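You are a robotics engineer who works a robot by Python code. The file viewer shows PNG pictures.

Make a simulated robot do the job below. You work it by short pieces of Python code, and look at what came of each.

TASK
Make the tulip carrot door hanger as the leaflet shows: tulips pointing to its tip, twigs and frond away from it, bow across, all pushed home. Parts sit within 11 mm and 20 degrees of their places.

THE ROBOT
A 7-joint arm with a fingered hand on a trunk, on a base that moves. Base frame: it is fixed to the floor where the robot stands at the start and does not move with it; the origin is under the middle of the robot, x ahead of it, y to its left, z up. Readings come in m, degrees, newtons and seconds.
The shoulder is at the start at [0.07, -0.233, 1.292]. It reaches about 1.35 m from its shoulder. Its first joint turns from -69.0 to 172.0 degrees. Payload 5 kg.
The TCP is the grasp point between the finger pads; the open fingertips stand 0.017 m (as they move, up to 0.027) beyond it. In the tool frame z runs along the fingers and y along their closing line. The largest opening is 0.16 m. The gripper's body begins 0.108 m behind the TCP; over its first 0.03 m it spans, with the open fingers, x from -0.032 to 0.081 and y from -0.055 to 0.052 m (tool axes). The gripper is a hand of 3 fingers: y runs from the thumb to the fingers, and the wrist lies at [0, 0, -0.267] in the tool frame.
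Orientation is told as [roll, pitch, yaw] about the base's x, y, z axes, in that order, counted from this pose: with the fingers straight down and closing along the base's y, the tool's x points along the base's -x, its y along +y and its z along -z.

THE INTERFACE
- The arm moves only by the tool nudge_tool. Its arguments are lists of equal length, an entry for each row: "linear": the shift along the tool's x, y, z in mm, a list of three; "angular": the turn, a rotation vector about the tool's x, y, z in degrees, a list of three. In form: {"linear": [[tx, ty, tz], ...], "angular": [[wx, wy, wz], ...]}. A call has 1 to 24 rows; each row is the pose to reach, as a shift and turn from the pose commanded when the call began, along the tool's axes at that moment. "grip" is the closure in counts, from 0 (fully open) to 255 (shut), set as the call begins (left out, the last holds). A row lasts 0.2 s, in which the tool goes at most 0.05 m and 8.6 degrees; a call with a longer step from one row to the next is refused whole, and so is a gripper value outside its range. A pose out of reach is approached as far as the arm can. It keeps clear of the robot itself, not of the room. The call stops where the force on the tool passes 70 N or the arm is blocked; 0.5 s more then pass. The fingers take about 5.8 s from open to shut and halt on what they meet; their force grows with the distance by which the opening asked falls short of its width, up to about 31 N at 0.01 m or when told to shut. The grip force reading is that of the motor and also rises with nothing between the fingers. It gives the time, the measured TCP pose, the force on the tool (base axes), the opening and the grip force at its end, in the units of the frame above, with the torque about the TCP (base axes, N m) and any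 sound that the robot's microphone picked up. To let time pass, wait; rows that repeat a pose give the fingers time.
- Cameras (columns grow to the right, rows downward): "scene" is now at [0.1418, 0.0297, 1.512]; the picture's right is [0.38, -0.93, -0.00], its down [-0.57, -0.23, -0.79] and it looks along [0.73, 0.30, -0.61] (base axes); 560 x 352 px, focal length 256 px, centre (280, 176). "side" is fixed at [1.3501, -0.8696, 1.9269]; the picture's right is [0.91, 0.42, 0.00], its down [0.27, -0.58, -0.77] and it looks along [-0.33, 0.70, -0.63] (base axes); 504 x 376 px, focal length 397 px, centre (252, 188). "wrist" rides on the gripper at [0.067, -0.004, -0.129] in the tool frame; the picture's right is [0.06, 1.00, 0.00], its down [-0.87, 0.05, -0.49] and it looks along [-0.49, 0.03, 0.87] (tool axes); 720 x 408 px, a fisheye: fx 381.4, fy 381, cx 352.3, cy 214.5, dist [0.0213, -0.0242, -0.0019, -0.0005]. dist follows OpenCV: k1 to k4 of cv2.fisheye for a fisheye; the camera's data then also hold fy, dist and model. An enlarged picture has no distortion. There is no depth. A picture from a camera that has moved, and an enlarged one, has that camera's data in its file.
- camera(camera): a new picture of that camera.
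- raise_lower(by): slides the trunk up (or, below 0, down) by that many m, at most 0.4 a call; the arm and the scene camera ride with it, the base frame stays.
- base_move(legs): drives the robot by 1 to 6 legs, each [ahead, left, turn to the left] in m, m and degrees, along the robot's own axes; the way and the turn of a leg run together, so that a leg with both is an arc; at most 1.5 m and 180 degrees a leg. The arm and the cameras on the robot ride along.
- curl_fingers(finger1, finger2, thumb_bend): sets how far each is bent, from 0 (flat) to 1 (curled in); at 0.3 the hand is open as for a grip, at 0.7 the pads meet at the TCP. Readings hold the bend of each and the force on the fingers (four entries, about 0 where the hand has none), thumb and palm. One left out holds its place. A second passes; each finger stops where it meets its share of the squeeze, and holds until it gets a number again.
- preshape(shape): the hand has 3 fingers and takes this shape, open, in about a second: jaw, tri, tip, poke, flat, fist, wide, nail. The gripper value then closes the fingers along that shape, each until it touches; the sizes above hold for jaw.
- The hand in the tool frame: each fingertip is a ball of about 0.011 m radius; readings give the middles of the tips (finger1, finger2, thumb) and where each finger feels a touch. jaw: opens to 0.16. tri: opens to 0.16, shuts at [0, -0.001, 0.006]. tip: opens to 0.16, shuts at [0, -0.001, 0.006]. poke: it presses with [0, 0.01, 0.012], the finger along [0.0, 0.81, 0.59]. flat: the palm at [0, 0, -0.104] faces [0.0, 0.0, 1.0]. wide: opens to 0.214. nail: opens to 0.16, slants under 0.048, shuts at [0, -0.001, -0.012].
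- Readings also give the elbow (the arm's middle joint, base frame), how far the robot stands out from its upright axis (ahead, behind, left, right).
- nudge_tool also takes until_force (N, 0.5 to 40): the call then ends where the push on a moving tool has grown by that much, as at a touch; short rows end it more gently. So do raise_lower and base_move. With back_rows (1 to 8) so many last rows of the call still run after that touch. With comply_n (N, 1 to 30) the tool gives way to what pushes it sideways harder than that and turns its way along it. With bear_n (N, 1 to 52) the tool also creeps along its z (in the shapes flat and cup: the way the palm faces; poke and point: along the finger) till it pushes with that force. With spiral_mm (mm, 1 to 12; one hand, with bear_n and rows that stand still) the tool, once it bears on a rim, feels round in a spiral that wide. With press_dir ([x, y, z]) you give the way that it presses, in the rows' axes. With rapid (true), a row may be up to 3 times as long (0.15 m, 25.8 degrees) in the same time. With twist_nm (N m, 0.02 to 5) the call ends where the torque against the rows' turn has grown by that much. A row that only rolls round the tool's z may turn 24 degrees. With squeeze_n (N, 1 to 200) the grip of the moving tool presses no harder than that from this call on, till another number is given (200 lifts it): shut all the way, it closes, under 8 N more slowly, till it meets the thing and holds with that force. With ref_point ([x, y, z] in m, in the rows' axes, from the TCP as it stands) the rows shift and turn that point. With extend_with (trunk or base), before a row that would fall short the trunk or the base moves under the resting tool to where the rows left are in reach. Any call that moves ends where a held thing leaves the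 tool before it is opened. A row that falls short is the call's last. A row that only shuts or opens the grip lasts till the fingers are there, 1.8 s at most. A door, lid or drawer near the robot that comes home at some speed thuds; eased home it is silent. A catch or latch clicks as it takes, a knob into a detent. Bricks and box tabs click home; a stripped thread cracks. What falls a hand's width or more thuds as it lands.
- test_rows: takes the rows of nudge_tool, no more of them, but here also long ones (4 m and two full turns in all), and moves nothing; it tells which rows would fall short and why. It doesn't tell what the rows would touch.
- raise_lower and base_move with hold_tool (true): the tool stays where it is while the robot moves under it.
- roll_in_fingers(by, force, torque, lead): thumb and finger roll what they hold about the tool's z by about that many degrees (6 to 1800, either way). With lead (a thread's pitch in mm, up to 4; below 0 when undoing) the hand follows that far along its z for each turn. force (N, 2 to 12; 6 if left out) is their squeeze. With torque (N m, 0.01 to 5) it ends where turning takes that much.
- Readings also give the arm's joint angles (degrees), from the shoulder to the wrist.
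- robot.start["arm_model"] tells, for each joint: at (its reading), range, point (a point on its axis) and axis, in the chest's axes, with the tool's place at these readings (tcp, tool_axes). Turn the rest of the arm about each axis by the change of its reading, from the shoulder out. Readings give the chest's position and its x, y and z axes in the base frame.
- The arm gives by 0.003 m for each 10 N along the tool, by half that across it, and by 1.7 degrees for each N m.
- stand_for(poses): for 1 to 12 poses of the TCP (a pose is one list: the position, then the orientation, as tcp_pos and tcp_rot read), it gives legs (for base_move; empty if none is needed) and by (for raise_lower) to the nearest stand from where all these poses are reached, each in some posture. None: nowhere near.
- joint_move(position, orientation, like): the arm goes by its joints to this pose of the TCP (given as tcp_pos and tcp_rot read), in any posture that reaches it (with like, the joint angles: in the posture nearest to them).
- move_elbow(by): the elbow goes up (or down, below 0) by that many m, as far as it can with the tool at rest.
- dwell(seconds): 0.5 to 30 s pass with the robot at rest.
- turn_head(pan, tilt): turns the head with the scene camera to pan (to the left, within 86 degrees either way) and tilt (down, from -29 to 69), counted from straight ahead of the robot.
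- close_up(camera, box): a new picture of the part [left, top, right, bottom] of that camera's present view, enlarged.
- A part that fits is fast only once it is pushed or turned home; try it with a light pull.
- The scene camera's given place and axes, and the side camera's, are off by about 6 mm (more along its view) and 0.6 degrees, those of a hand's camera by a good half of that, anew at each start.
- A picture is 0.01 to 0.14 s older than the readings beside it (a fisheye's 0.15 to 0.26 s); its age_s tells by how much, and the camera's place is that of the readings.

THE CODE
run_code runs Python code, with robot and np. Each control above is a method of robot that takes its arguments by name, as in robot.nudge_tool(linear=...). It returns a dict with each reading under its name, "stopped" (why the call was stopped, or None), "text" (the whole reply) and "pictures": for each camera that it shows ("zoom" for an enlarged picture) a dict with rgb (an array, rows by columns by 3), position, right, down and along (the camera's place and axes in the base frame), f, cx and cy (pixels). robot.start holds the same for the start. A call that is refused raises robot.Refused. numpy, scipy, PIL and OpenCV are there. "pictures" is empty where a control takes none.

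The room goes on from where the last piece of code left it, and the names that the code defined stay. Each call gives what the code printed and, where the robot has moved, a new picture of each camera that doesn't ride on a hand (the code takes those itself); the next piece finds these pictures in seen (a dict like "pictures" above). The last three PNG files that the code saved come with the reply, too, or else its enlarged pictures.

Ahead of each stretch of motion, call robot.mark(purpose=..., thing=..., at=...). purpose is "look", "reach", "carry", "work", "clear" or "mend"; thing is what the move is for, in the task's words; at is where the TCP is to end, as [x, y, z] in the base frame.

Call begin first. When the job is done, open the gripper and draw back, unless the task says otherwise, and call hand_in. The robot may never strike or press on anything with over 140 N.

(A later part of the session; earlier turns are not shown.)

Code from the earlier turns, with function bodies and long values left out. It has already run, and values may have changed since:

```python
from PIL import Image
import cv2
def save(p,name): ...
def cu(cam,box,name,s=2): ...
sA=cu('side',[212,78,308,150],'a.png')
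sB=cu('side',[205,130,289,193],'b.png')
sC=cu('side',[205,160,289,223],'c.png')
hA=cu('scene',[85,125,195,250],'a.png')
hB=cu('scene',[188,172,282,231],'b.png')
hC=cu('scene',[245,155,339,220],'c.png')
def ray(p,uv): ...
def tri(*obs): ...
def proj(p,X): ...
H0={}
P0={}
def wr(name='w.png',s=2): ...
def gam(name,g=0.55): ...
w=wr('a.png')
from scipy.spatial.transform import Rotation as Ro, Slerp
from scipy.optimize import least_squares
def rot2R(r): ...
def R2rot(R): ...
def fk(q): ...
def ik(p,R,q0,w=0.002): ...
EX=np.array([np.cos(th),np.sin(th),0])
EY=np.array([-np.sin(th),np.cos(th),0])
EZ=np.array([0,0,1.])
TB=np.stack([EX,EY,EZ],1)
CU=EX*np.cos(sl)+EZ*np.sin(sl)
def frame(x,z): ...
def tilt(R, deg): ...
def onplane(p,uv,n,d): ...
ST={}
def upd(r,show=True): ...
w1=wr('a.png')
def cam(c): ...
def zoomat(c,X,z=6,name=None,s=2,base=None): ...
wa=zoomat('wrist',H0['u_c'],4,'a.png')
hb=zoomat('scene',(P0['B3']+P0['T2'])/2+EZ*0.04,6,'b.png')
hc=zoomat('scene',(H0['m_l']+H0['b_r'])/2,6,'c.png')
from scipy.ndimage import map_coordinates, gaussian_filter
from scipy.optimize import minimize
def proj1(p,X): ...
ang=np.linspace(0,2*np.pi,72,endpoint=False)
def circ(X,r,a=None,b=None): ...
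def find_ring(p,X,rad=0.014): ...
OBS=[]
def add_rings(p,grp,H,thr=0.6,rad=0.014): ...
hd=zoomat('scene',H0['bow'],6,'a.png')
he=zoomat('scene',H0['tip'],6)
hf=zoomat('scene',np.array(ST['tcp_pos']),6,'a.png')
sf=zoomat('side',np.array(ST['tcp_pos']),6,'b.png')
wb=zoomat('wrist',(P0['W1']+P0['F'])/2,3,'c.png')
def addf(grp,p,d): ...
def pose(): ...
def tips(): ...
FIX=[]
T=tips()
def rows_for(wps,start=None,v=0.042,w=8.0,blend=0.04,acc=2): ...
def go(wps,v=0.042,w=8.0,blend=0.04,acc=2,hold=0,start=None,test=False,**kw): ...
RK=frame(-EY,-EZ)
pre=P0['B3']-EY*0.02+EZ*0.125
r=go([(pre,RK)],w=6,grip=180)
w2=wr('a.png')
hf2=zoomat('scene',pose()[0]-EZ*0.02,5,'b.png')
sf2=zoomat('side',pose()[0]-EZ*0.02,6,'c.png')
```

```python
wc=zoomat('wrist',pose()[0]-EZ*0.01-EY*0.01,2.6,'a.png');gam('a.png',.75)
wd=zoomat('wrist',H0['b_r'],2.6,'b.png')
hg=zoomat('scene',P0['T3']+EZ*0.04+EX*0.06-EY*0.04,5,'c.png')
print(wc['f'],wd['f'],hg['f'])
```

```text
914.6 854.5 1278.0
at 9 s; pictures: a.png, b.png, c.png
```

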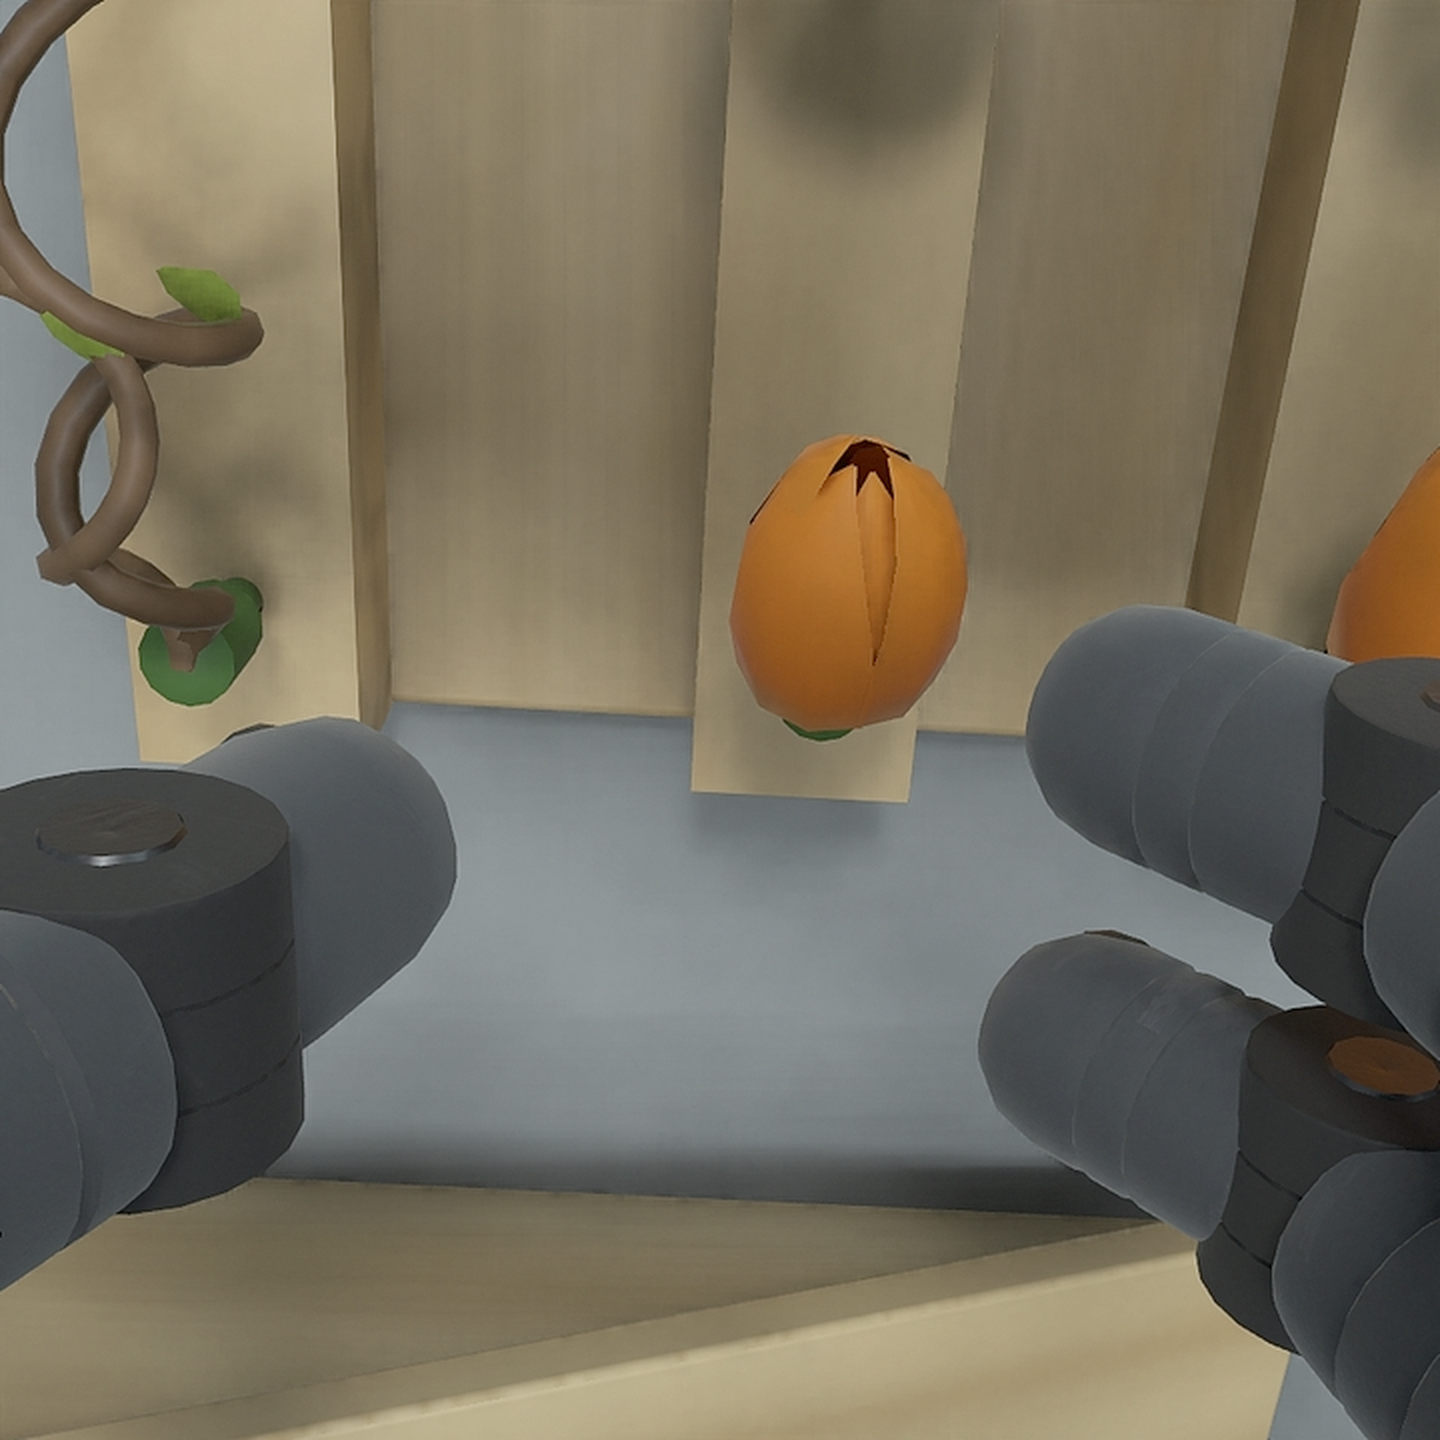

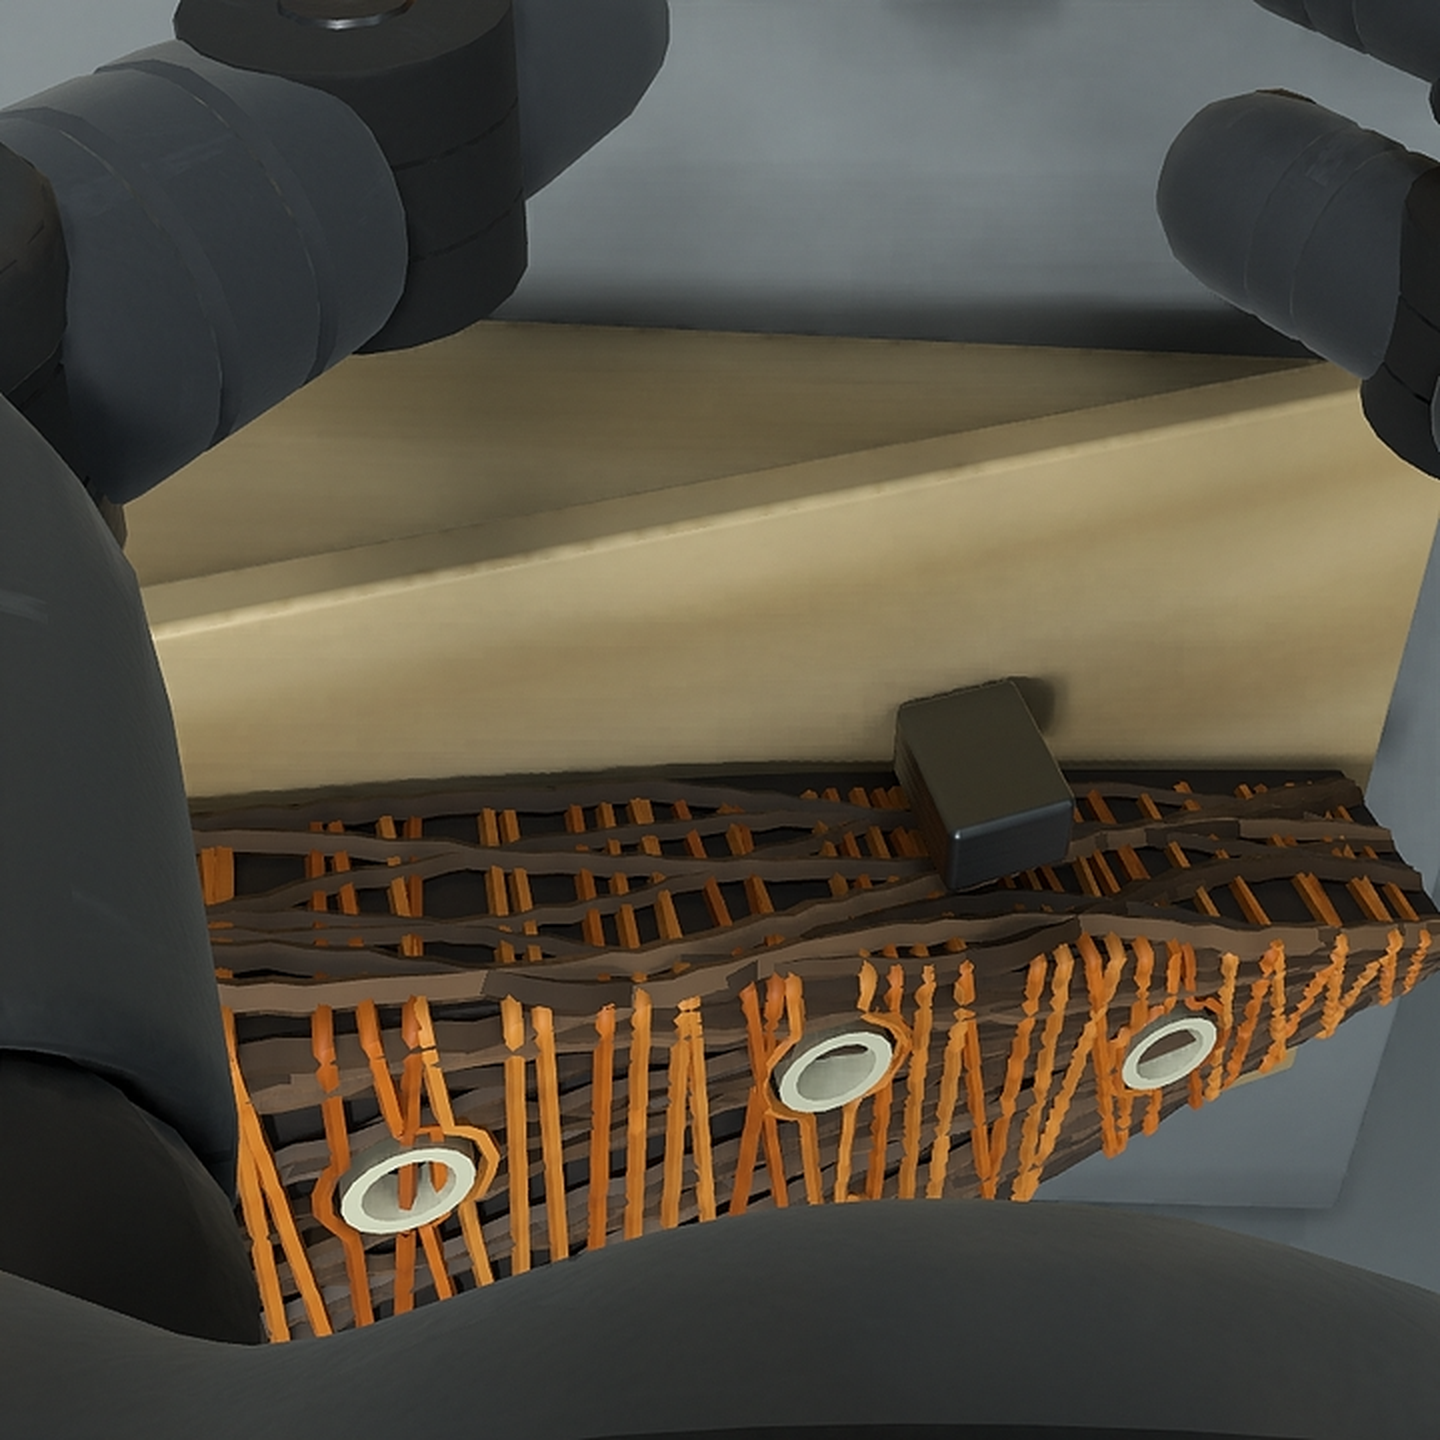

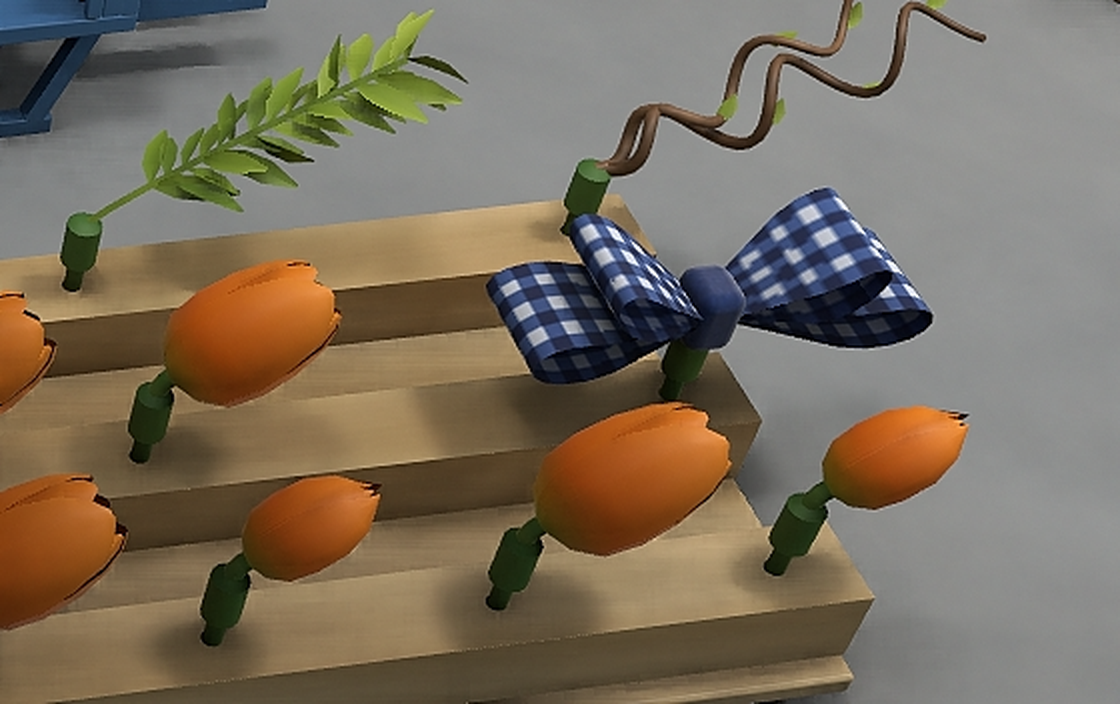

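```python
add_rings(wd,'wrist',{k:H0[k] for k in ('tip','b_r','m_r')})
addf('wrist',wc,dict(c2bl=(692,791),c2fl=(908,802),c3bl=(140,761),W1top=(186,659),B3tip=(870,457)))
addf('head',hb,dict(B3tip=(538,199)));addf('side',sB,dict(B3tip=(448,142),B1tip=(266,432)));addf('head0',hB,dict(B3tip=(305,228),B1tip=(971,343)))
addf('head',hg,dict(c1fr=(874,597),c1br=(832,521),c2fr=(761,420),c3br=(621,194),B1tip=(377,489),B2tip=(965,416)))
addf('head0',hC,dict(c1fr=(857,620),c1br=(832,550),c3br=(721,254),B2tip=(907,435)))
addf('side',sC,dict(c1fr=(245,520),c1br=(341,518),c3br=(808,491),B2tip=(287,408)))
T=tips()
for g,p,i,uv in [('wrist',wc,0,(1162,739)),('wrist',wc,1,(1102,1054)),('wrist',wc,2,(312,859)),('side',sf2,0,(447,381)),('side',sf2,2,(627,352))]:
    FIX.append((g,p,T[i],np.array(uv)/2))
G=['side','head0','head','wrist']
def corr(p,d,s=None):
    A=np.stack([p['right'],p['down'],p['along']],1);q=dict(p)
    q['position']=p['position']+A@d[:3];B=A@Ro.from_rotvec(d[3:]).as_matrix()
    q['right'],q['down'],q['along']=B.T
    return q
def BA(verbose=True):
    global CAL,MAP
    keys=sorted({o[2] for o in OBS if sum(x[2]==o[2] for x in OBS)>1})
    X0=np.array([tri(*[(dict(o[1],s=1),o[3]) for o in OBS if o[2]==k])[0] for k in keys])
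    wp=sorted({tuple(o[1]['tcp']) for o in OBS if o[0]=='wrist'})
    sig={'side':(.008,.011),'head0':(.009,.012),'head':(.007,.011),'wrist':(.004,.006)}
    pics={}
    for o in OBS:
        if o[2] in keys: pics.setdefault(id(o[1]),[o[0],o[1],[],[]]);pics[id(o[1])][2].append(keys.index(o[2]));pics[id(o[1])][3].append(o[3])
    def un(x):
        return {g:x[6*i:6*i+6] for i,g in enumerate(G)},x[24:24+6*len(wp)].reshape(-1,6),x[24+6*len(wp):].reshape(-1,3)
    def f(x,pr=False):
        C,W,X=un(x);r=[]
        for g,p,ix,uv in pics.values():
            d=C[g]+(W[wp.index(tuple(p['tcp']))] if g=='wrist' else 0)
            e=(proj1(corr(p,d),X[ix])-np.array(uv));r.append(e.ravel()/0.5)
            if pr: print(g,len(ix),np.abs(e).max().round(2),end='; ')
        for g,p,Xf,uv in FIX:
            e=(proj1(corr(p,C[g]),Xf)-uv)/p['f']*np.linalg.norm(Xf-p['position']);r.append(e/0.0007)
            if pr: print('fix',g,(e*1000).round(1),end='; ')
        for g in G: r+= [C[g][:3]/sig[g][0],C[g][3:]/sig[g][1]]
        r+=[(W[:,:3]/0.0005).ravel(),(W[:,3:]/0.0015).ravel()]
        return np.concatenate(r)
    s=least_squares(f,np.r_[np.zeros(24+6*len(wp)),X0.ravel()],loss='soft_l1',x_scale=0.001)
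    CAL,W,X=un(s.x);MAP=dict(zip(keys,X))
    if verbose:
        f(s.x,True);print()
        for g in G: print(g,(CAL[g][:3]*1000).round(1),np.degrees(CAL[g][3:]).round(2))
        print(np.c_[W[:,:3]*1000,np.degrees(W[:,3:])].round(2))
        for k in keys: print(k,(TB.T@MAP[k]*1000).round(1))
    P=np.array([MAP[k] for k in H0]);c=P.mean(0);Vt=np.linalg.svd(P-c)[2];print(Vt@TB)
BA()
def C(p,g=None):
    g=g or {'scene':'head'}.get(p['cam'],p['cam']);return corr(p,CAL[g])
```

```text
wrist tip [563.3 514.6] 0.32 [23.6  8. ]
wrist b_r [418.5 536.4] 1.34 [43.4 22.7]
wrist m_r [204.8 595.7] 1.41 [36.8 25.9]
side 12 0.21; head0 12 0.17; wrist 7 0.22; head 4 0.13; head 7 0.13; head 1 0.06; head 9 1.67; wrist 5 0.5; head0 10 0.82; side 7 0.51; wrist 2 0.12; wrist 5 0.72; head 5 1.84; head0 4 0.5; side 4 0.7; fix head [-1.4 -0.1]; fix head [-0.   0.1]; fix side [0. 1.]; fix side [-0.6 -0.3]; fix wrist [-0.4  0.2]; fix wrist [0.1 0.5]; fix wrist [-0.2  0.6]; fix side [-0.2  0.6]; fix side [ 1.2 -0.4]; 
side [-2.8 -8.4  2.9] [-0.08 -0.28 -0.12]
head0 [-4.9 -1.  -0.6] [0.33 0.5  0.08]
head [-1.8 -1.   0.5] [0.35 0.36 0.13]
wrist [-1.2  0.1 -4.9] [ 0.29  0.03 -0.01]
[[-0.34 -0.95  0.31  0.01 -0.05  0.01]
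 [ 1.44 -0.09 -0.44  0.06  0.09 -0.01]]
B1tip [735.9 -92.5 957.6]
B2tip [ 736.9 -271.8  957.7]
B3tip [810.3  86.7 957.3]
Ftop [890.6 -54.4 924.7]
W1top [889.7 124.3 925.3]
b_l [824.1 371.7 971.6]
b_r [824.3 318.  971.7]
bow [ 994.8  345.5 1033.7]
c1bl [751.1 150.2 896.7]
c1br [ 751.8 -258.3  897.5]
c1fl [719.5 150.3 896.5]
c1fr [ 720.7 -257.3  897.7]
c2bl [825.9 150.4 896.9]
c2fl [794.  150.4 896.8]
c3bl [905.6 150.6 897.2]
c3br [ 906.4 -257.8  897.7]
c3fl [873.9 150.7 896.9]
m_l [887.9 376.1 994.8]
m_r [888.1 314.2 994.8]
t_c [1039.9  345.7 1050.2]
t_l [1034.   395.5 1048.1]
t_r [1034.4  295.9 1048.1]
tip [762.2 344.5 949.1]
u_c [ 951.7  345.4 1018. ]
u_l [ 951.5  403.2 1018.1]
u_r [ 952.   287.6 1017.9]
[[ 0.9397  0.0039  0.342 ]
 [-0.0043  1.      0.0002]
 [ 0.342   0.0016 -0.9397]]
at 9 s; pictures: none, as the robot has not moved
```

```python
from scipy.ndimage import distance_transform_edt, label, binary_fill_holes
def tb(X): return (np.array(X)@TB*1000).round(1)
def bt(*a): return TB@np.array(a,float)/1000
HB=C(hb);HG=C(hg)
for nm,p,x,pts in [('B3',HB,.810,[(385,379),(386,352),(387,305),(400,287),(538,199)]),('T1',HB,.7355,[(428,609),(430,582),(431,534),(445,515),(637,407)]),
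   ('T4',HB,.8102,[(722,339),(727,311),(732,264)]),('T2',HB,.7356,[(787,564),(793,537),(801,488)]),('W1',HB,.8898,[(344,164),(345,134),(345,90)]),('F',HB,.8902,[(970,95),(978,66),(985,24)]),
   ('T5',HB,.8104,[(1051,300)]),('B1',HG,.7358,[(211,639)]),('T3',HG,.736,[(496,604)]),('B2',HG,.7362,[(773,569)]),('bow',HG,.8107,[(670,395),(679,371),(712,305),(715,285)]),('W2',HG,.8905,[(570,229),(592,171)])]:
    print(nm,[tb(onplane(p,u,EX,x))[1:].tolist() for u in pts])
def orange(p):
    im=p['rgb'].astype(float);return binary_fill_holes((im[...,0]>1.38*im[...,1])&(im[...,0]>2.0*im[...,2]))
m=orange(hb);m2=cv2.resize(m.astype(np.float32),None,fx=2,fy=2)>0.5;dt=distance_transform_edt(m2)
for nm,x,a,b in [('B3',.810,(400,287),(538,199)),('T1',.7355,(445,515),(637,407))]:
    A=onplane(HB,a,EX,x);B=onplane(HB,b,EX,x);L=np.linalg.norm(B-A);d=(B-A)/L;n=np.cross(EX,d);print(nm,L,np.degrees(np.arcsin(d[2])))
    for t in np.arange(0.004,L,0.004):
        best=[]
        for o in np.arange(-.005,.005,.00025):
            X=A+d*t+n*o;u,v=proj(HB,X);best.append((dt[int(v),int(u)]/2/HB['f']*((X-HB['position'])@HB['along']),o,X))
        r,o,X=max(best,key=lambda z:z[0]);print('  ',round(t*1000),round(r*1000,1),round(o*1000,1),tb(X))
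# finger joints (tool frame) from the side picture and the open hand
p,R=pose();S=C(sf2)
for nm,uv,x in [('dip',(398,350),.0285),('pip',(366,258),.0295),('tdip',(656,311),.0135),('tpip',(714,224),.018),('nail',(449,413),.015),('tnail',(641,385),0)]:
    print(nm,(R.T@(onplane(S,uv,R[:,0],p@R[:,0]+x)-p)*1000).round(1))
W=C(dict(w2,cam='wrist'))
for nm,uv,x in [('dip',(1000,323),.0285),('pip',(1163,433),.0295),('tdip',(455,377),.0135),('tpip',(252,468),.018)]:
    print(nm,(R.T@(onplane(W,uv,R[:,0],p@R[:,0]+x)-p)*1000).round(1))
S=C(hf);p,R=hf['tcp'],hf['R']
for nm,uv,x in [('dip',(178,367),.0285),('pip',(236,183),.0295),('tdip',(942,289),.0135),('tpip',(888,125),.018),('nail',(122,500),.015),('nail',(115,446),.015),('tnail',(987,407),0)]:
    print(nm,(R.T@(onplane(S,uv,R[:,0],p@R[:,0]+x)-p)*1000).round(1))
```

```text
B3 [[125.5, 896.9], [125.1, 907.4], [124.6, 925.3], [121.2, 931.5], [86.5, 957.9]]
T1 [[125.2, 896.3], [124.7, 907.0], [124.5, 925.6], [121.1, 932.1], [76.6, 963.4]]
T4 [[35.9, 897.3], [35.3, 908.1], [35.2, 926.0]]
T2 [[35.7, 896.6], [35.1, 907.2], [34.8, 926.1]]
W1 [[125.9, 897.2], [125.3, 908.8], [125.0, 925.4]]
F [[-53.5, 897.7], [-54.3, 908.9], [-54.3, 924.9]]
T5 [[-53.6, 897.7]]
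B1 [[-53.7, 896.7]]
T3 [[-143.4, 896.6]]
B2 [[-232.6, 896.9]]
bow [[-232.9, 897.3], [-232.5, 908.6], [-234.3, 938.0], [-232.4, 947.0]]
W2 [[-232.0, 898.7], [-232.5, 925.4]]
B3 0.04360414563318876 37.29464583400497
   4 3.2 4.0 [810.  115.6 930.7]
   8 6.7 3.0 [810.  113.  933.9]
   12 10.0 1.8 [810.  110.6 937.3]
   16 12.7 -1.2 [810.  109.2 942.1]
   20 12.9 -1.2 [810.  106.1 944.6]
   24 12.5 -0.7 [810.  102.6 946.6]
   28 11.1 0.0 [810.   98.9 948.4]
   32 9.0 0.8 [810.   95.3 950.2]
   36 6.3 0.5 [810.   92.3 952.9]
   40 3.7 0.5 [810.   89.1 955.3]
T1 0.05439139894754699 35.060319119939976
   4 4.2 4.8 [735.5 115.1 930.5]
   8 7.7 4.8 [735.5 111.8 932.8]
   12 11.3 4.8 [735.5 108.6 935.1]
   16 14.7 3.0 [735.5 106.3 938.9]
   20 17.9 0.5 [735.5 104.5 943.2]
   24 18.8 0.0 [735.5 101.5 945.9]
   28 18.6 0.0 [735.5  98.2 948.2]
   32 18.3 0.0 [735.5  94.9 950.5]
   36 17.2 0.0 [735.5  91.7 952.8]
   40 13.8 1.0 [735.5  87.8 954.3]
   44 10.4 0.0 [735.5  85.1 957.4]
   48 7.3 -0.5 [735.5  82.1 960.1]
   52 4.1 -0.7 [735.5  79.  962.6]
dip [ 28.5  52.  -16.9]
pip [ 29.5  62.3 -56.1]
tdip [ 13.5 -43.7 -19.6]
tpip [ 18.  -64.3 -57.3]
nail [15.  33.6 19. ]
tnail [ -0.  -39.3  19.8]
dip [ 28.5  49.  -17.2]
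pip [ 29.5  58.9 -56.3]
tdip [ 13.5 -43.3 -19.3]
tpip [ 18.  -60.8 -58.1]
dip [ 28.5  84.5 -21.5]
pip [ 29.5  70.4 -60.3]
tdip [ 13.5 -86.5 -21.3]
tpip [ 18.  -68.9 -60. ]
nail [15.  98.1 15.2]
nail [15.  98.7  2.3]
tnail [   0.  -105.1   14.3]
at 9 s; pictures: none, as the robot has not moved
```

```python
th=np.radians(30.18);EX=np.array([np.cos(th),np.sin(th),0]);EY=np.array([-np.sin(th),np.cos(th),0])
sl=np.radians(20.0);CU=EX*np.cos(sl)+EZ*np.sin(sl);CN=-EX*np.sin(sl)+EZ*np.cos(sl)
PEG={k:bt(x,y,897) for k,(x,y) in dict(T1=(735.4,124.7),T2=(735.6,35.2),B1=(735.8,-54.2),T3=(736,-143.6),B2=(736.2,-233),
  B3=(810,124.7),T4=(810.2,35.2),T5=(810.4,-54.2),BOW=(810.8,-233),W1=(889.8,124.6),F=(890.3,-54.3),W2=(890.7,-233)).items()}
def fing(yf,yt):
    f=lambda v:np.polyval(np.polyfit([11,34.5,90],v,2),yf);t=lambda v:np.polyval(np.polyfit([18,35.2,92],v,2),yt)
    out=[]
    for x in (15,-15): out.append(([(x,yf,6),(x,f([32,50,84.5]),f([-13,-17,-21.5])),(x,f([52,60,70.4]),f([-51,-56,-60])),(x,35,-118)],[11,12.5,14]))
    out.append(([(0,-yt,5),(0,-t([30,43.5,86.5]),t([-18,-19.5,-21.3])),(0,-t([57,62,69]),t([-54,-57.5,-60])),(0,-35,-118)],[12,13,16]))
    return out
rs=np.random.RandomState(0);SP=rs.randn(900,3);SP/=np.linalg.norm(SP,axis=1)[:,None]
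def bloom(big): # part frame: x lean, z up, origin rack top
    c,a,r=((26,0,51),27,19) if big else ((20,0,48.5),20,13)
    return (SP*[a,r,r])@Ro.from_euler('y',-35,degrees=True).as_matrix().T+c
def clear(F,p,R,P):
    P=(P-p)@R;o=[]
    for pts,rr in F:
        pts=np.array(pts,float);m=1e9
        for a,b,r in zip(pts[:-1],pts[1:],rr):
            t=np.clip((P-a)@(b-a)/((b-a)@(b-a)),0,1);m=min(m,np.linalg.norm(P-a-np.outer(t,b-a),axis=1).min()-r)
        o.append(round(m,1))
    return np.array(o)
Rb=frame(np.array([1.,0,0]),np.array([0,0,-1.]))
for big in (0,1):
  B=bloom(big);sp=57.8 if big else 53.7
  NB=B+[0,-sp,0];LOW=np.r_[B+[68,-27,0],B+[68,31,0]]
  RACK=np.concatenate([bloom(1)+[a,b,0] for a in(-89.4,0,89.4) for b in(-74.6,0,74.6) if a or b])
  for yaw in (0,15,25,35,45):
    for h in (21,24):
      R=Ro.from_euler('z',-yaw,degrees=True).as_matrix()@Rb
      p=np.array([0,0,h])-R@np.array([0,5,5.5])
      Fc=fing(12.5,13);Fo=fing(20,21)
      up=np.min([clear(Fo,p+[0,0,z],R,B) for z in range(0,70,5)],0)
      print(big,'nest',yaw,h,'own',clear(Fc,p,R,B),'open',clear(Fo,p,R,B),'up',up,'nb',clear(Fc,p,R,NB).min(),clear(Fo,p,R,NB).min(),'low',clear(Fo,p,R,LOW).min(),'rack',clear(Fo,p,R,RACK).min())
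  for roll in (0,10,20):
      R=Ro.from_euler('x',-roll,degrees=True).as_matrix()@Rb
      c=np.array((26,0,51) if big else (20,0,48.5));yf,yt=(27,31) if big else (20,25)
      m=(yf+yt)/2;p=c-R@np.array([0,m-yf,5.5]);Fc=fing(m,m);Fo=fing(m+4,m+4)
      print(big,'bloom',roll,'own',clear(Fc,p,R,B),'nb',clear(Fc,p,R,NB),clear(Fo,p,R,NB),'low',clear(Fo,p,R,LOW).min(),'rack',clear(Fo,p,R,RACK))
```

```text
0 nest 0 21 own [ 0.2 13.5  7. ] open [ 4.8 16.7 12.8] up [-8.4 10.   6.2] nb -6.1 -9.5 low 42.9 rack 3.7
0 nest 0 24 own [-2.  12.1  5.7] open [ 2.7 15.2 11.6] up [-8.1 10.   6.2] nb -4.8 -8.4 low 43.0 rack 4.9
0 nest 15 21 own [ 2.7 14.4  4. ] open [ 7.5 17.9  9.6] up [-4.2 11.3  2.5] nb -4.2 -6.9 low 47.4 rack -1.0
0 nest 15 24 own [ 0.5 13.   2.8] open [ 5.5 16.4  8.4] up [-4.  11.3  2.5] nb -3.2 -6.1 low 47.7 rack 0.7
0 nest 25 21 own [ 4.3 14.7  1.9] open [ 9.3 18.4  7.2] up [-1.5 11.9 -0.3] nb -0.7 -2.4 low 40.2 rack -1.8
0 nest 25 24 own [ 2.1 13.3  0.6] open [ 7.4 16.9  6. ] up [-1.5 12.  -0.2] nb -0.2 -1.9 low 40.8 rack 0.5
0 nest 35 21 own [ 5.8 14.9 -0.5] open [10.7 18.7  4.5] up [ 0.9 12.2 -3.1] nb 3.8 3.4 low 32.8 rack 1.4
0 nest 35 24 own [ 3.6 13.3 -1.8] open [ 8.7 17.2  3.3] up [ 0.9 12.2 -3.1] nb 4.1 3.4 low 33.8 rack 2.3
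0 nest 45 21 own [ 7.1 14.9 -3.5] open [12.1 18.9  1.5] up [ 3.1 12.3 -6.5] nb 8.9 9.6 low 26.1 rack -4.6
0 nest 45 24 own [ 5.  13.2 -4.5] open [10.2 17.3  0.5] up [ 3.1 12.2 -6.5] nb 8.9 9.6 low 27.3 rack -4.7
0 bloom 0 own [-0.2 -0.3  0. ] nb [-0.   4.4 53.7] [-1.4  3.2 57.7] low 24.5 rack [ 6.1 11.9  9.8]
0 bloom 10 own [-0.7  0.3  0. ] nb [ 7.2 10.  53.5] [ 5.1  7.7 57.5] low 25.1 rack [13.2 18.4  1.7]
0 bloom 20 own [-1.2  0.4 -0.1] nb [12.1 13.7 52.8] [ 9.5 11.  56.7] low 26.2 rack [20.8 24.8 -7.5]
1 nest 0 21 own [-3.7 12.5  4.6] open [ 0.7 15.5 10.1] up [-10.8   8.9   3.2] nb -7.5 -10.6 low 42.3 rack 3.7
1 nest 0 24 own [-5.8 11.3  3.3] open [-1.3 14.1  9. ] up [-10.1   9.    3.4] nb -6.2 -9.7 low 42.4 rack 4.9
1 nest 15 21 own [-0.6 13.7  0.9] open [ 4.4 17.1  5.9] up [-7.7 10.4 -0.9] nb -4.5 -6.7 low 46.6 rack -1.0
1 nest 15 24 own [-2.8 12.4 -0.2] open [ 2.3 15.6  4.8] up [-7.9 10.5 -1. ] nb -3.6 -6.1 low 46.9 rack 0.7
1 nest 25 21 own [ 1.2 14.2 -1.9] open [ 6.2 17.7  2.9] up [-4.8 11.3 -4.2] nb -0.2 -1.7 low 39.2 rack -1.8
1 nest 25 24 own [-0.9 12.7 -3. ] open [ 4.2 16.3  1.8] up [-4.8 11.3 -4.2] nb 0.2 -1.3 low 39.7 rack 0.5
1 nest 35 21 own [ 3.  14.3 -5.2] open [ 8.1 18.1 -0.5] up [-1.9 11.6 -7.7] nb 4.5 4.2 low 31.4 rack 1.4
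1 nest 35 24 own [ 0.8 12.8 -6.1] open [ 6.1 16.6 -1.6] up [-1.9 11.6 -7.9] nb 4.8 4.2 low 32.3 rack 2.3
1 nest 45 21 own [ 4.7 14.2 -9. ] open [ 9.9 18.3 -4.7] up [  0.5  11.7 -11.2] nb 9.8 10.6 low 23.5 rack -4.6
1 nest 45 24 own [ 2.5 12.5 -9.4] open [ 7.9 16.7 -5.2] up [  0.6  11.6 -11.1] nb 9.8 10.4 low 25.2 rack -4.7
1 bloom 0 own [ 0.3 -0.   0.1] nb [-6.5 -1.6 57.8] [-7.8 -3.8 61.8] low 18.0 rack [4.7 7.1 6.2]
1 bloom 10 own [-0.5  0.3  0.1] nb [ 0.8  3.1 57.6] [-1.8  0.4 61.5] low 19.2 rack [12.3 14.5 -1. ]
1 bloom 20 own [-1.   0.6 -0. ] nb [ 4.8  6.4 56.7] [ 1.9  3.5 60.6] low 20.6 rack [ 17.6  18.8 -10. ]
at 9 s; pictures: none, as the robot has not moved
```

```python
H={k:MAP[k] for k in H0}
def PF(lean,up): return frame(lean,up)   # part frame: x lean, z up the peg
PRK=PF(-EY,EZ);PCT=PF(-CU,CN);PCW=PF(CU,CN)
def bloomgrip(big,pitch=35,roll=0):
    c=np.array((25.8,0,50.8) if big else (20.3,0,48.6))/1000
    R=Ro.from_euler('y',-pitch,degrees=True).as_matrix()@Ro.from_euler('x',-roll,degrees=True).as_matrix()@Rb
    return c-R@np.array([0,.0015,.0055]),R
def at(o,P,g): return o+P@g[0],P@g[1]
for big in (0,1):
  B=bloom(big);sp=57.8 if big else 53.7;NB=B+[0,-sp,0]
  RACK=np.concatenate([bloom(1)+[a,b,0] for a in(-89.4,0,89.4) for b in(-74.6,0,74.6) if a or b])
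  for roll in (0,5,10,15,20):
    p,R=bloomgrip(big,35,roll);p=p*1000;m=29.3 if big else 23;Fc=fing(m,m);Fo=fing(m+4,m+4)
    print(big,roll,'own',clear(Fc,p,R,B),'nb',clear(Fc,p,R,NB),clear(Fo,p,R,NB),'rack',clear(Fo,p,R,RACK))
for a,b in [((492,478),(846,248)),((673,742),(738,197)),((720,437),(746,262))]:
    X,e=tri((C(wb),a),(C(hf2),b));print('twig',tb(X),e)
for k,big,roll in [('tip',0,0),('u_l',1,0),('u_r',1,18)]:
    p,R=at(H[k]+CN*0.04,PCT,bloomgrip(big,35,roll));go([(p+EZ*0.03,R),(p-CN*0.05,R)],test=True)
go([at(PEG['B3'],PRK,bloomgrip(0))],test=True)
```

```text
0 0 own [ 0.6  0.3 -0.5] nb [ 2.2  1.8 53.2] [ 0.7  0.4 57.2] rack [ 8.3 11.2 12.5]
0 5 own [ 0.6  0.3 -0.5] nb [ 5.5  5.3 53.2] [ 3.3  3.  57.2] rack [12.  14.8  8.9]
0 10 own [ 0.5  0.3 -0.5] nb [ 7.9  7.7 53. ] [ 5.5  5.3 57. ] rack [15.9 18.6  4.9]
0 15 own [ 0.5  0.3 -0.4] nb [10.1  9.9 52.7] [ 7.5  7.3 56.7] rack [19.4 21.9  0.5]
0 20 own [ 0.5  0.3 -0.4] nb [11.9 11.7 52.3] [ 9.1  9.  56.2] rack [21.7 24.1 -4.3]
1 0 own [ 0.2  0.7 -0.1] nb [-3.9 -3.7 57.6] [-6.  -6.1 61.6] rack [5.5 5.6 6.7]
1 5 own [ 0.2  0.3 -0.2] nb [-1.2 -1.  57.6] [-3.7 -3.5 61.6] rack [9.6 9.7 3.9]
1 10 own [ 0.2  0.3 -0.1] nb [ 1.2  1.3 57.4] [-1.4 -1.4 61.3] rack [13.1 13.4  0.1]
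1 15 own [ 0.1  0.3 -0.1] nb [ 3.2  3.5 57. ] [ 0.3  0.6 61. ] rack [15.5 15.6 -4. ]
1 20 own [ 0.2  0.4 -0. ] nb [ 4.9  5.1 56.5] [ 1.9  2.2 60.4] rack [17.6 17.5 -8.3]
twig [878.2  10.5 977.3] [0.7, 0.7]
twig [913.   37.3 972.6] [1.1, 1.1]
twig [871.1  44.  981.8] [0.7, 0.7]
15 every row is in reach
fingertips at the last pose, as now bent (base frame): [[0.43, 0.684, 0.981], [0.455, 0.699, 0.973], [0.478, 0.632, 0.978]]
15 every row is in reach
fingertips at the last pose, as now bent (base frame): [[0.56, 0.827, 1.05], [0.585, 0.841, 1.043], [0.607, 0.774, 1.047]]
16 every row is in reach
fingertips at the last pose, as now bent (base frame): [[0.621, 0.727, 1.06], [0.646, 0.741, 1.052], [0.662, 0.674, 1.036]]
7 every row is in reach
fingertips at the last pose, as now bent (base frame): [[0.627, 0.468, 0.953], [0.615, 0.49, 0.936], [0.68, 0.514, 0.945]]
at 9 s; pictures: scene, side
```

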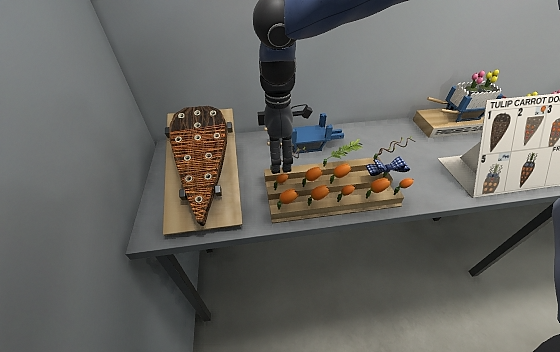

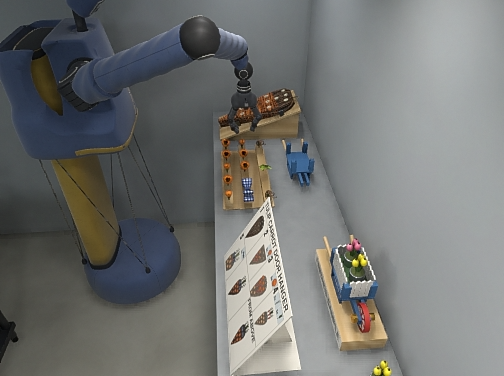

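```python
g0=bloomgrip(0);p,R=at(PEG['B3']+EX*0.001,PRK,g0)
robot.mark(purpose='reach',thing='small tulip',at=list(p))
r=go([(p,R)],w=6,grip=199)
def look(n=True):
    p,R=pose()
    a=zoomat('wrist',p+R[:,2]*0.01,2.8,'a.png',s=1.5 and 1);gam('a.png',.75)
    b=zoomat('scene',p-EZ*0.02,6,'b.png');gam('b.png',.75)
    c=zoomat('side',p-EZ*0.02,6,'c.png');gam('c.png',.75)
    return a,b,c
def overlay(name,p,pts,col=(0,255,255)):
    im=np.array(Image.open(name))
    for u,v in np.atleast_2d(proj(C(p),pts)): cv2.circle(im,(int(u*16-8),int(v*16-8)),16,col,-1,cv2.LINE_AA,4)
    Image.fromarray(im).save(name)
def partpts(o,P):
    return np.concatenate([circ(o+P[:,2]*h,r,P[:,0],P[:,1])[::6] for h,r in((0,.003),(.011,.006),(.027,.006))])
L=look()
for n,q in zip('abc',L): overlay(n+'.png',q,partpts(PEG['B3'],PRK));overlay(n+'.png',q,tips(),(255,0,0))
```

```text
t 11.3 stop None tcp [0.6477 0.4998 0.9505] [0.0, 34.8, 120.2] F [-0.1, -0.8, 0.1] M [0.0, 0.0, -0.01] gap 0.0351 gf 0.2 q [121.3, -3.3, -136.2, 108.2, -73.2, 22.9, 3.2]
  rows 8 err mm [-1.7  1.4  0.4] deg [ 0.01 -0.2  -0.02]
at 11 s; pictures: scene, side, a.png, b.png, c.png
```

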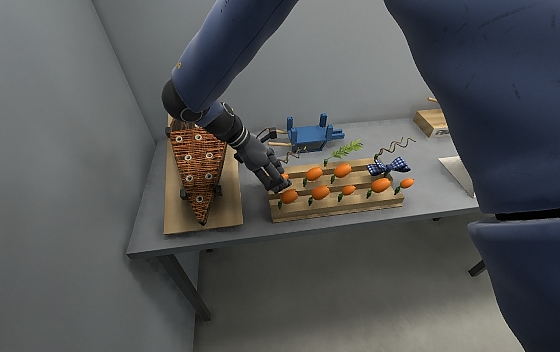

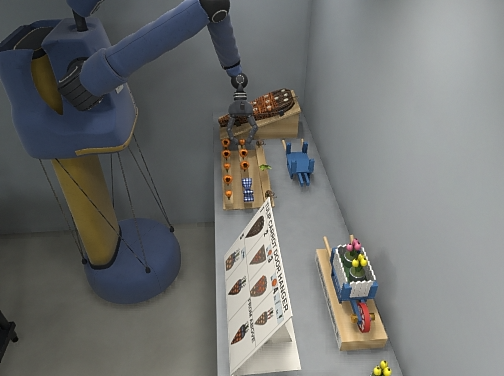

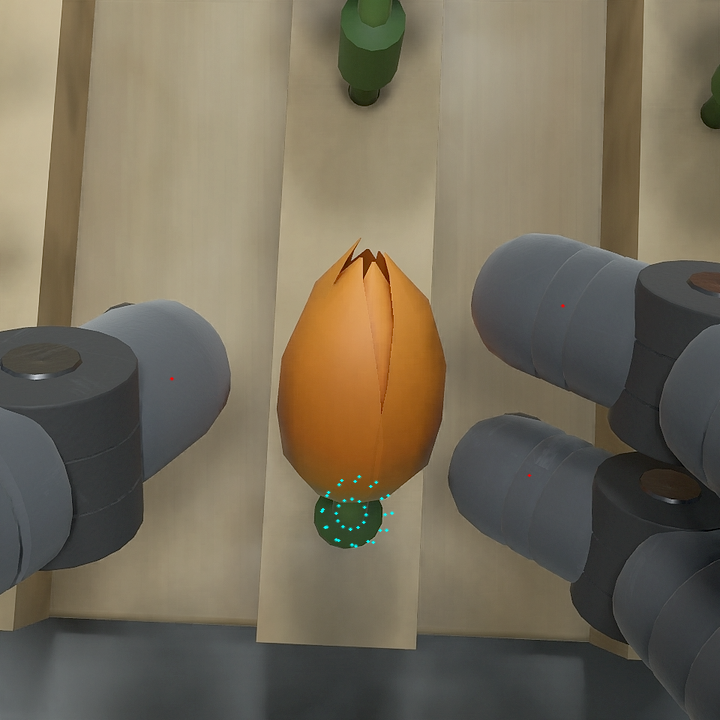

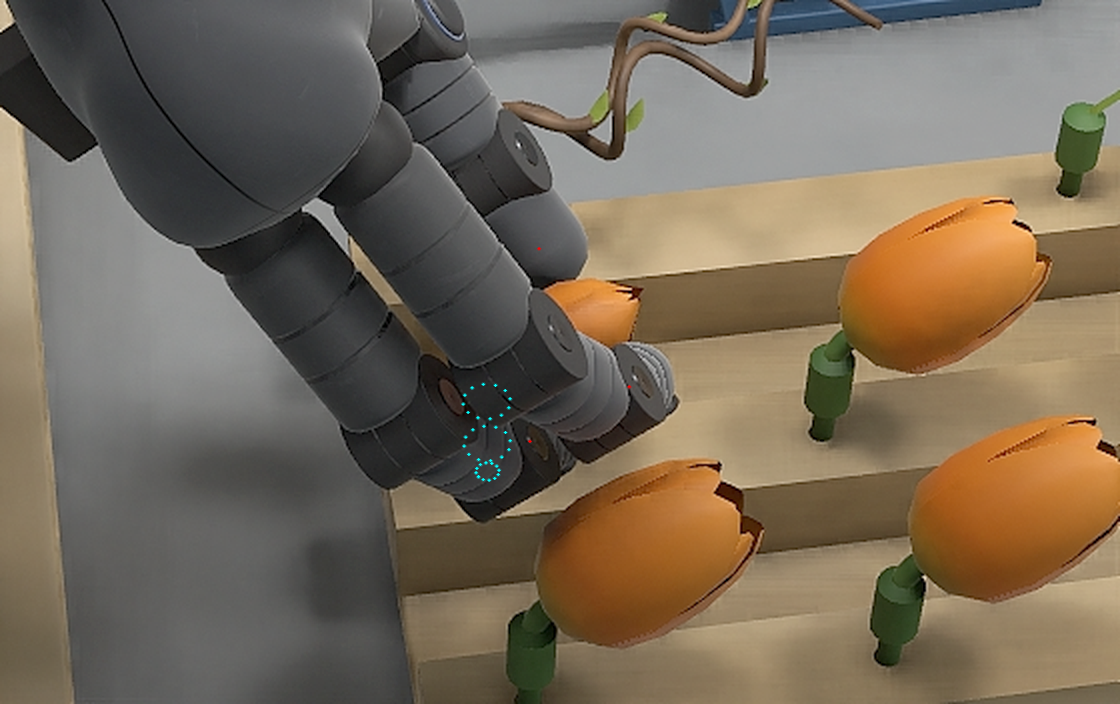

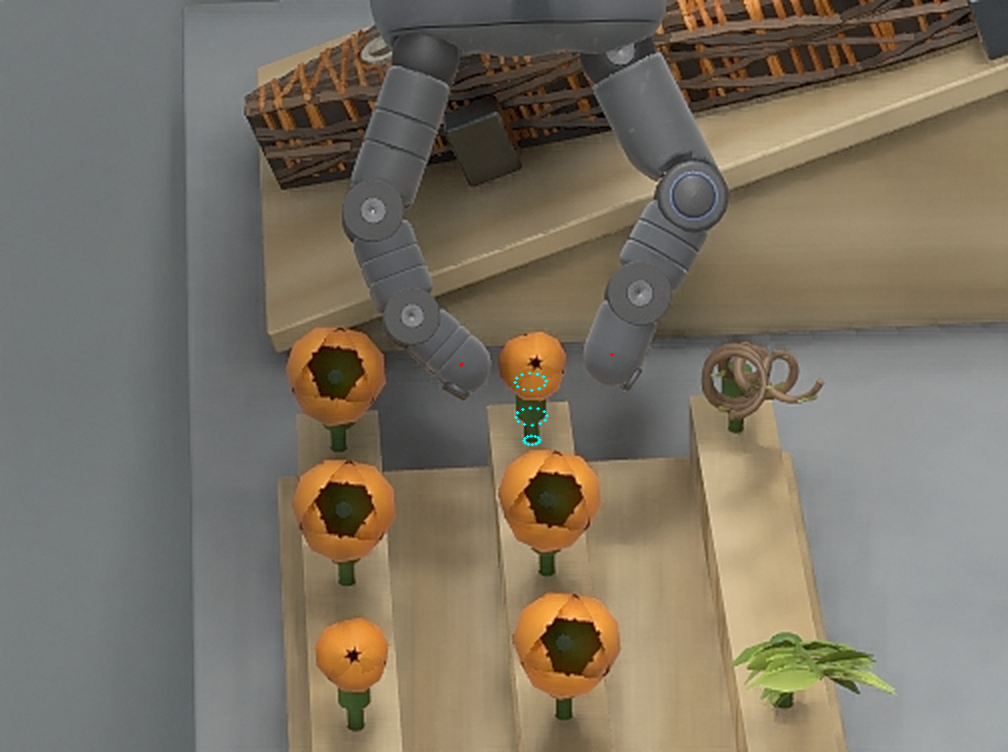

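```python
r=robot.camera(camera='wrist');print(r['text'],r.keys())
W0=w1;p1=np.array([0.7805,0.5332,1.1732]);R1=rot2R([0.3,0.1,29.7])
def camA(p): return np.stack([p['right'],p['down'],p['along']],1)
for q,p_,R_ in [(w,np.array(robot.start['tcp_pos']),rot2R(robot.start['tcp_rot'])),(w1,p1,R1),(wc,wc['tcp'],wc['R']),(L[0],L[0]['tcp'],L[0]['R']),(r['pictures']['wrist'],L[0]['tcp'],L[0]['R'])]:
    print(R_.T@(q['position']-p_)*1000,Ro.from_matrix(R_.T@camA(q)).as_rotvec(degrees=True))
print(ST['fingertips'])
```

```text
taken dict_keys(['stopped', 'text', 'taken', 'pictures'])
[  67.4647   -6.0937 -128.6288] [-23.5396 -22.0667  84.2896]
[  64.6324   -5.8713 -129.6199] [-23.4901 -22.244   84.2194]
[  66.9683   -3.284  -129.267 ] [-23.6931 -21.895   84.4294]
[  66.0441   -5.8332 -128.6097] [-23.5597 -22.2805  84.3896]
[  66.0441   -5.8332 -128.6097] [-23.5597 -22.2805  84.3896]
[[0.0145, 0.0282, 0.0061], [-0.0147, 0.0276, 0.0057], [-0.0005, -0.0295, 0.0049]]
at 11 s; pictures: none, as the robot has not moved
```

```python
def grip(g,n=1,**kw):
    r=upd(robot.nudge_tool(linear=[[0,0,0]]*n,angular=[[0,0,0]]*n,grip=g,**kw));print('  tips',(np.array(r['fingertips'])*1000).round(1).tolist(),'ff',r['finger forces']);return r
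Lopen=L
r=grip(255,squeeze_n=20);print(r['text'])
L=look();Lg=L
```

```text
t 12.9 stop None tcp [0.6486 0.5002 0.9489] [0.1, 35.1, 120.3] F [-1.2, 0.1, 0.7] M [-0.04, 0.04, -0.02] gap 0.0186 gf 14.0 q [121.2, -3.6, -136.3, 107.9, -73.4, 23.1, 3.0]
  tips [[14.8, 19.0, 5.9], [-14.3, 21.0, 6.3], [-1.0, -18.9, 3.9]] ff [6.0, 6.1, 0.0, 0.0, 12.4, 0.1]
clock: 12.9
tcp_pos: [0.6486, 0.5002, 0.9489]
tcp_rot: [0.1, 35.1, 120.3]
wrist_force: [-1.2, 0.1, 0.7]
mean force: [-0.13, 0.02, 0.14]
moment: [-0.04, 0.04, -0.02]
finger_gap: 0.0186
grip_force: 14.0
shape: tip
bend: [0.66, 0.65, 0.66]
finger forces: [6.0, 6.1, 0.0, 0.0, 12.4, 0.1]
fingertips: [[0.0148, 0.019, 0.0059], [-0.0143, 0.021, 0.0063], [-0.001, -0.0189, 0.0039]]
touch: [[0.0101, 0.0115, 0.0069], [-0.0102, 0.0136, 0.007], [-0.0001, -0.0098, 0.0031]]
joint angles: [121.2, -3.6, -136.3, 107.9, -73.4, 23.1, 3.0]
elbow: [0.598, 0.3796, 1.5544]
joints allow a turn about the tool's z of: [170.0, -170.0]
trunk travel left (down, up): [-0.682, 0.258]
robot x, y, heading: [0.0252, 0.2507, 29.6]
stands out: [0.74, 0.28, 0.28, 0.311]
chest position: [0.0311, 0.2538, 1.2914]
chest axes: [[0.8678, 0.4969, -0.0046], [-0.4969, 0.8678, 0.0014], [0.0047, 0.0011, 1.0]]
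head pan, tilt: [-8.1, 45.9]
at 13 s; pictures: scene, side, a.png, b.png, c.png
```

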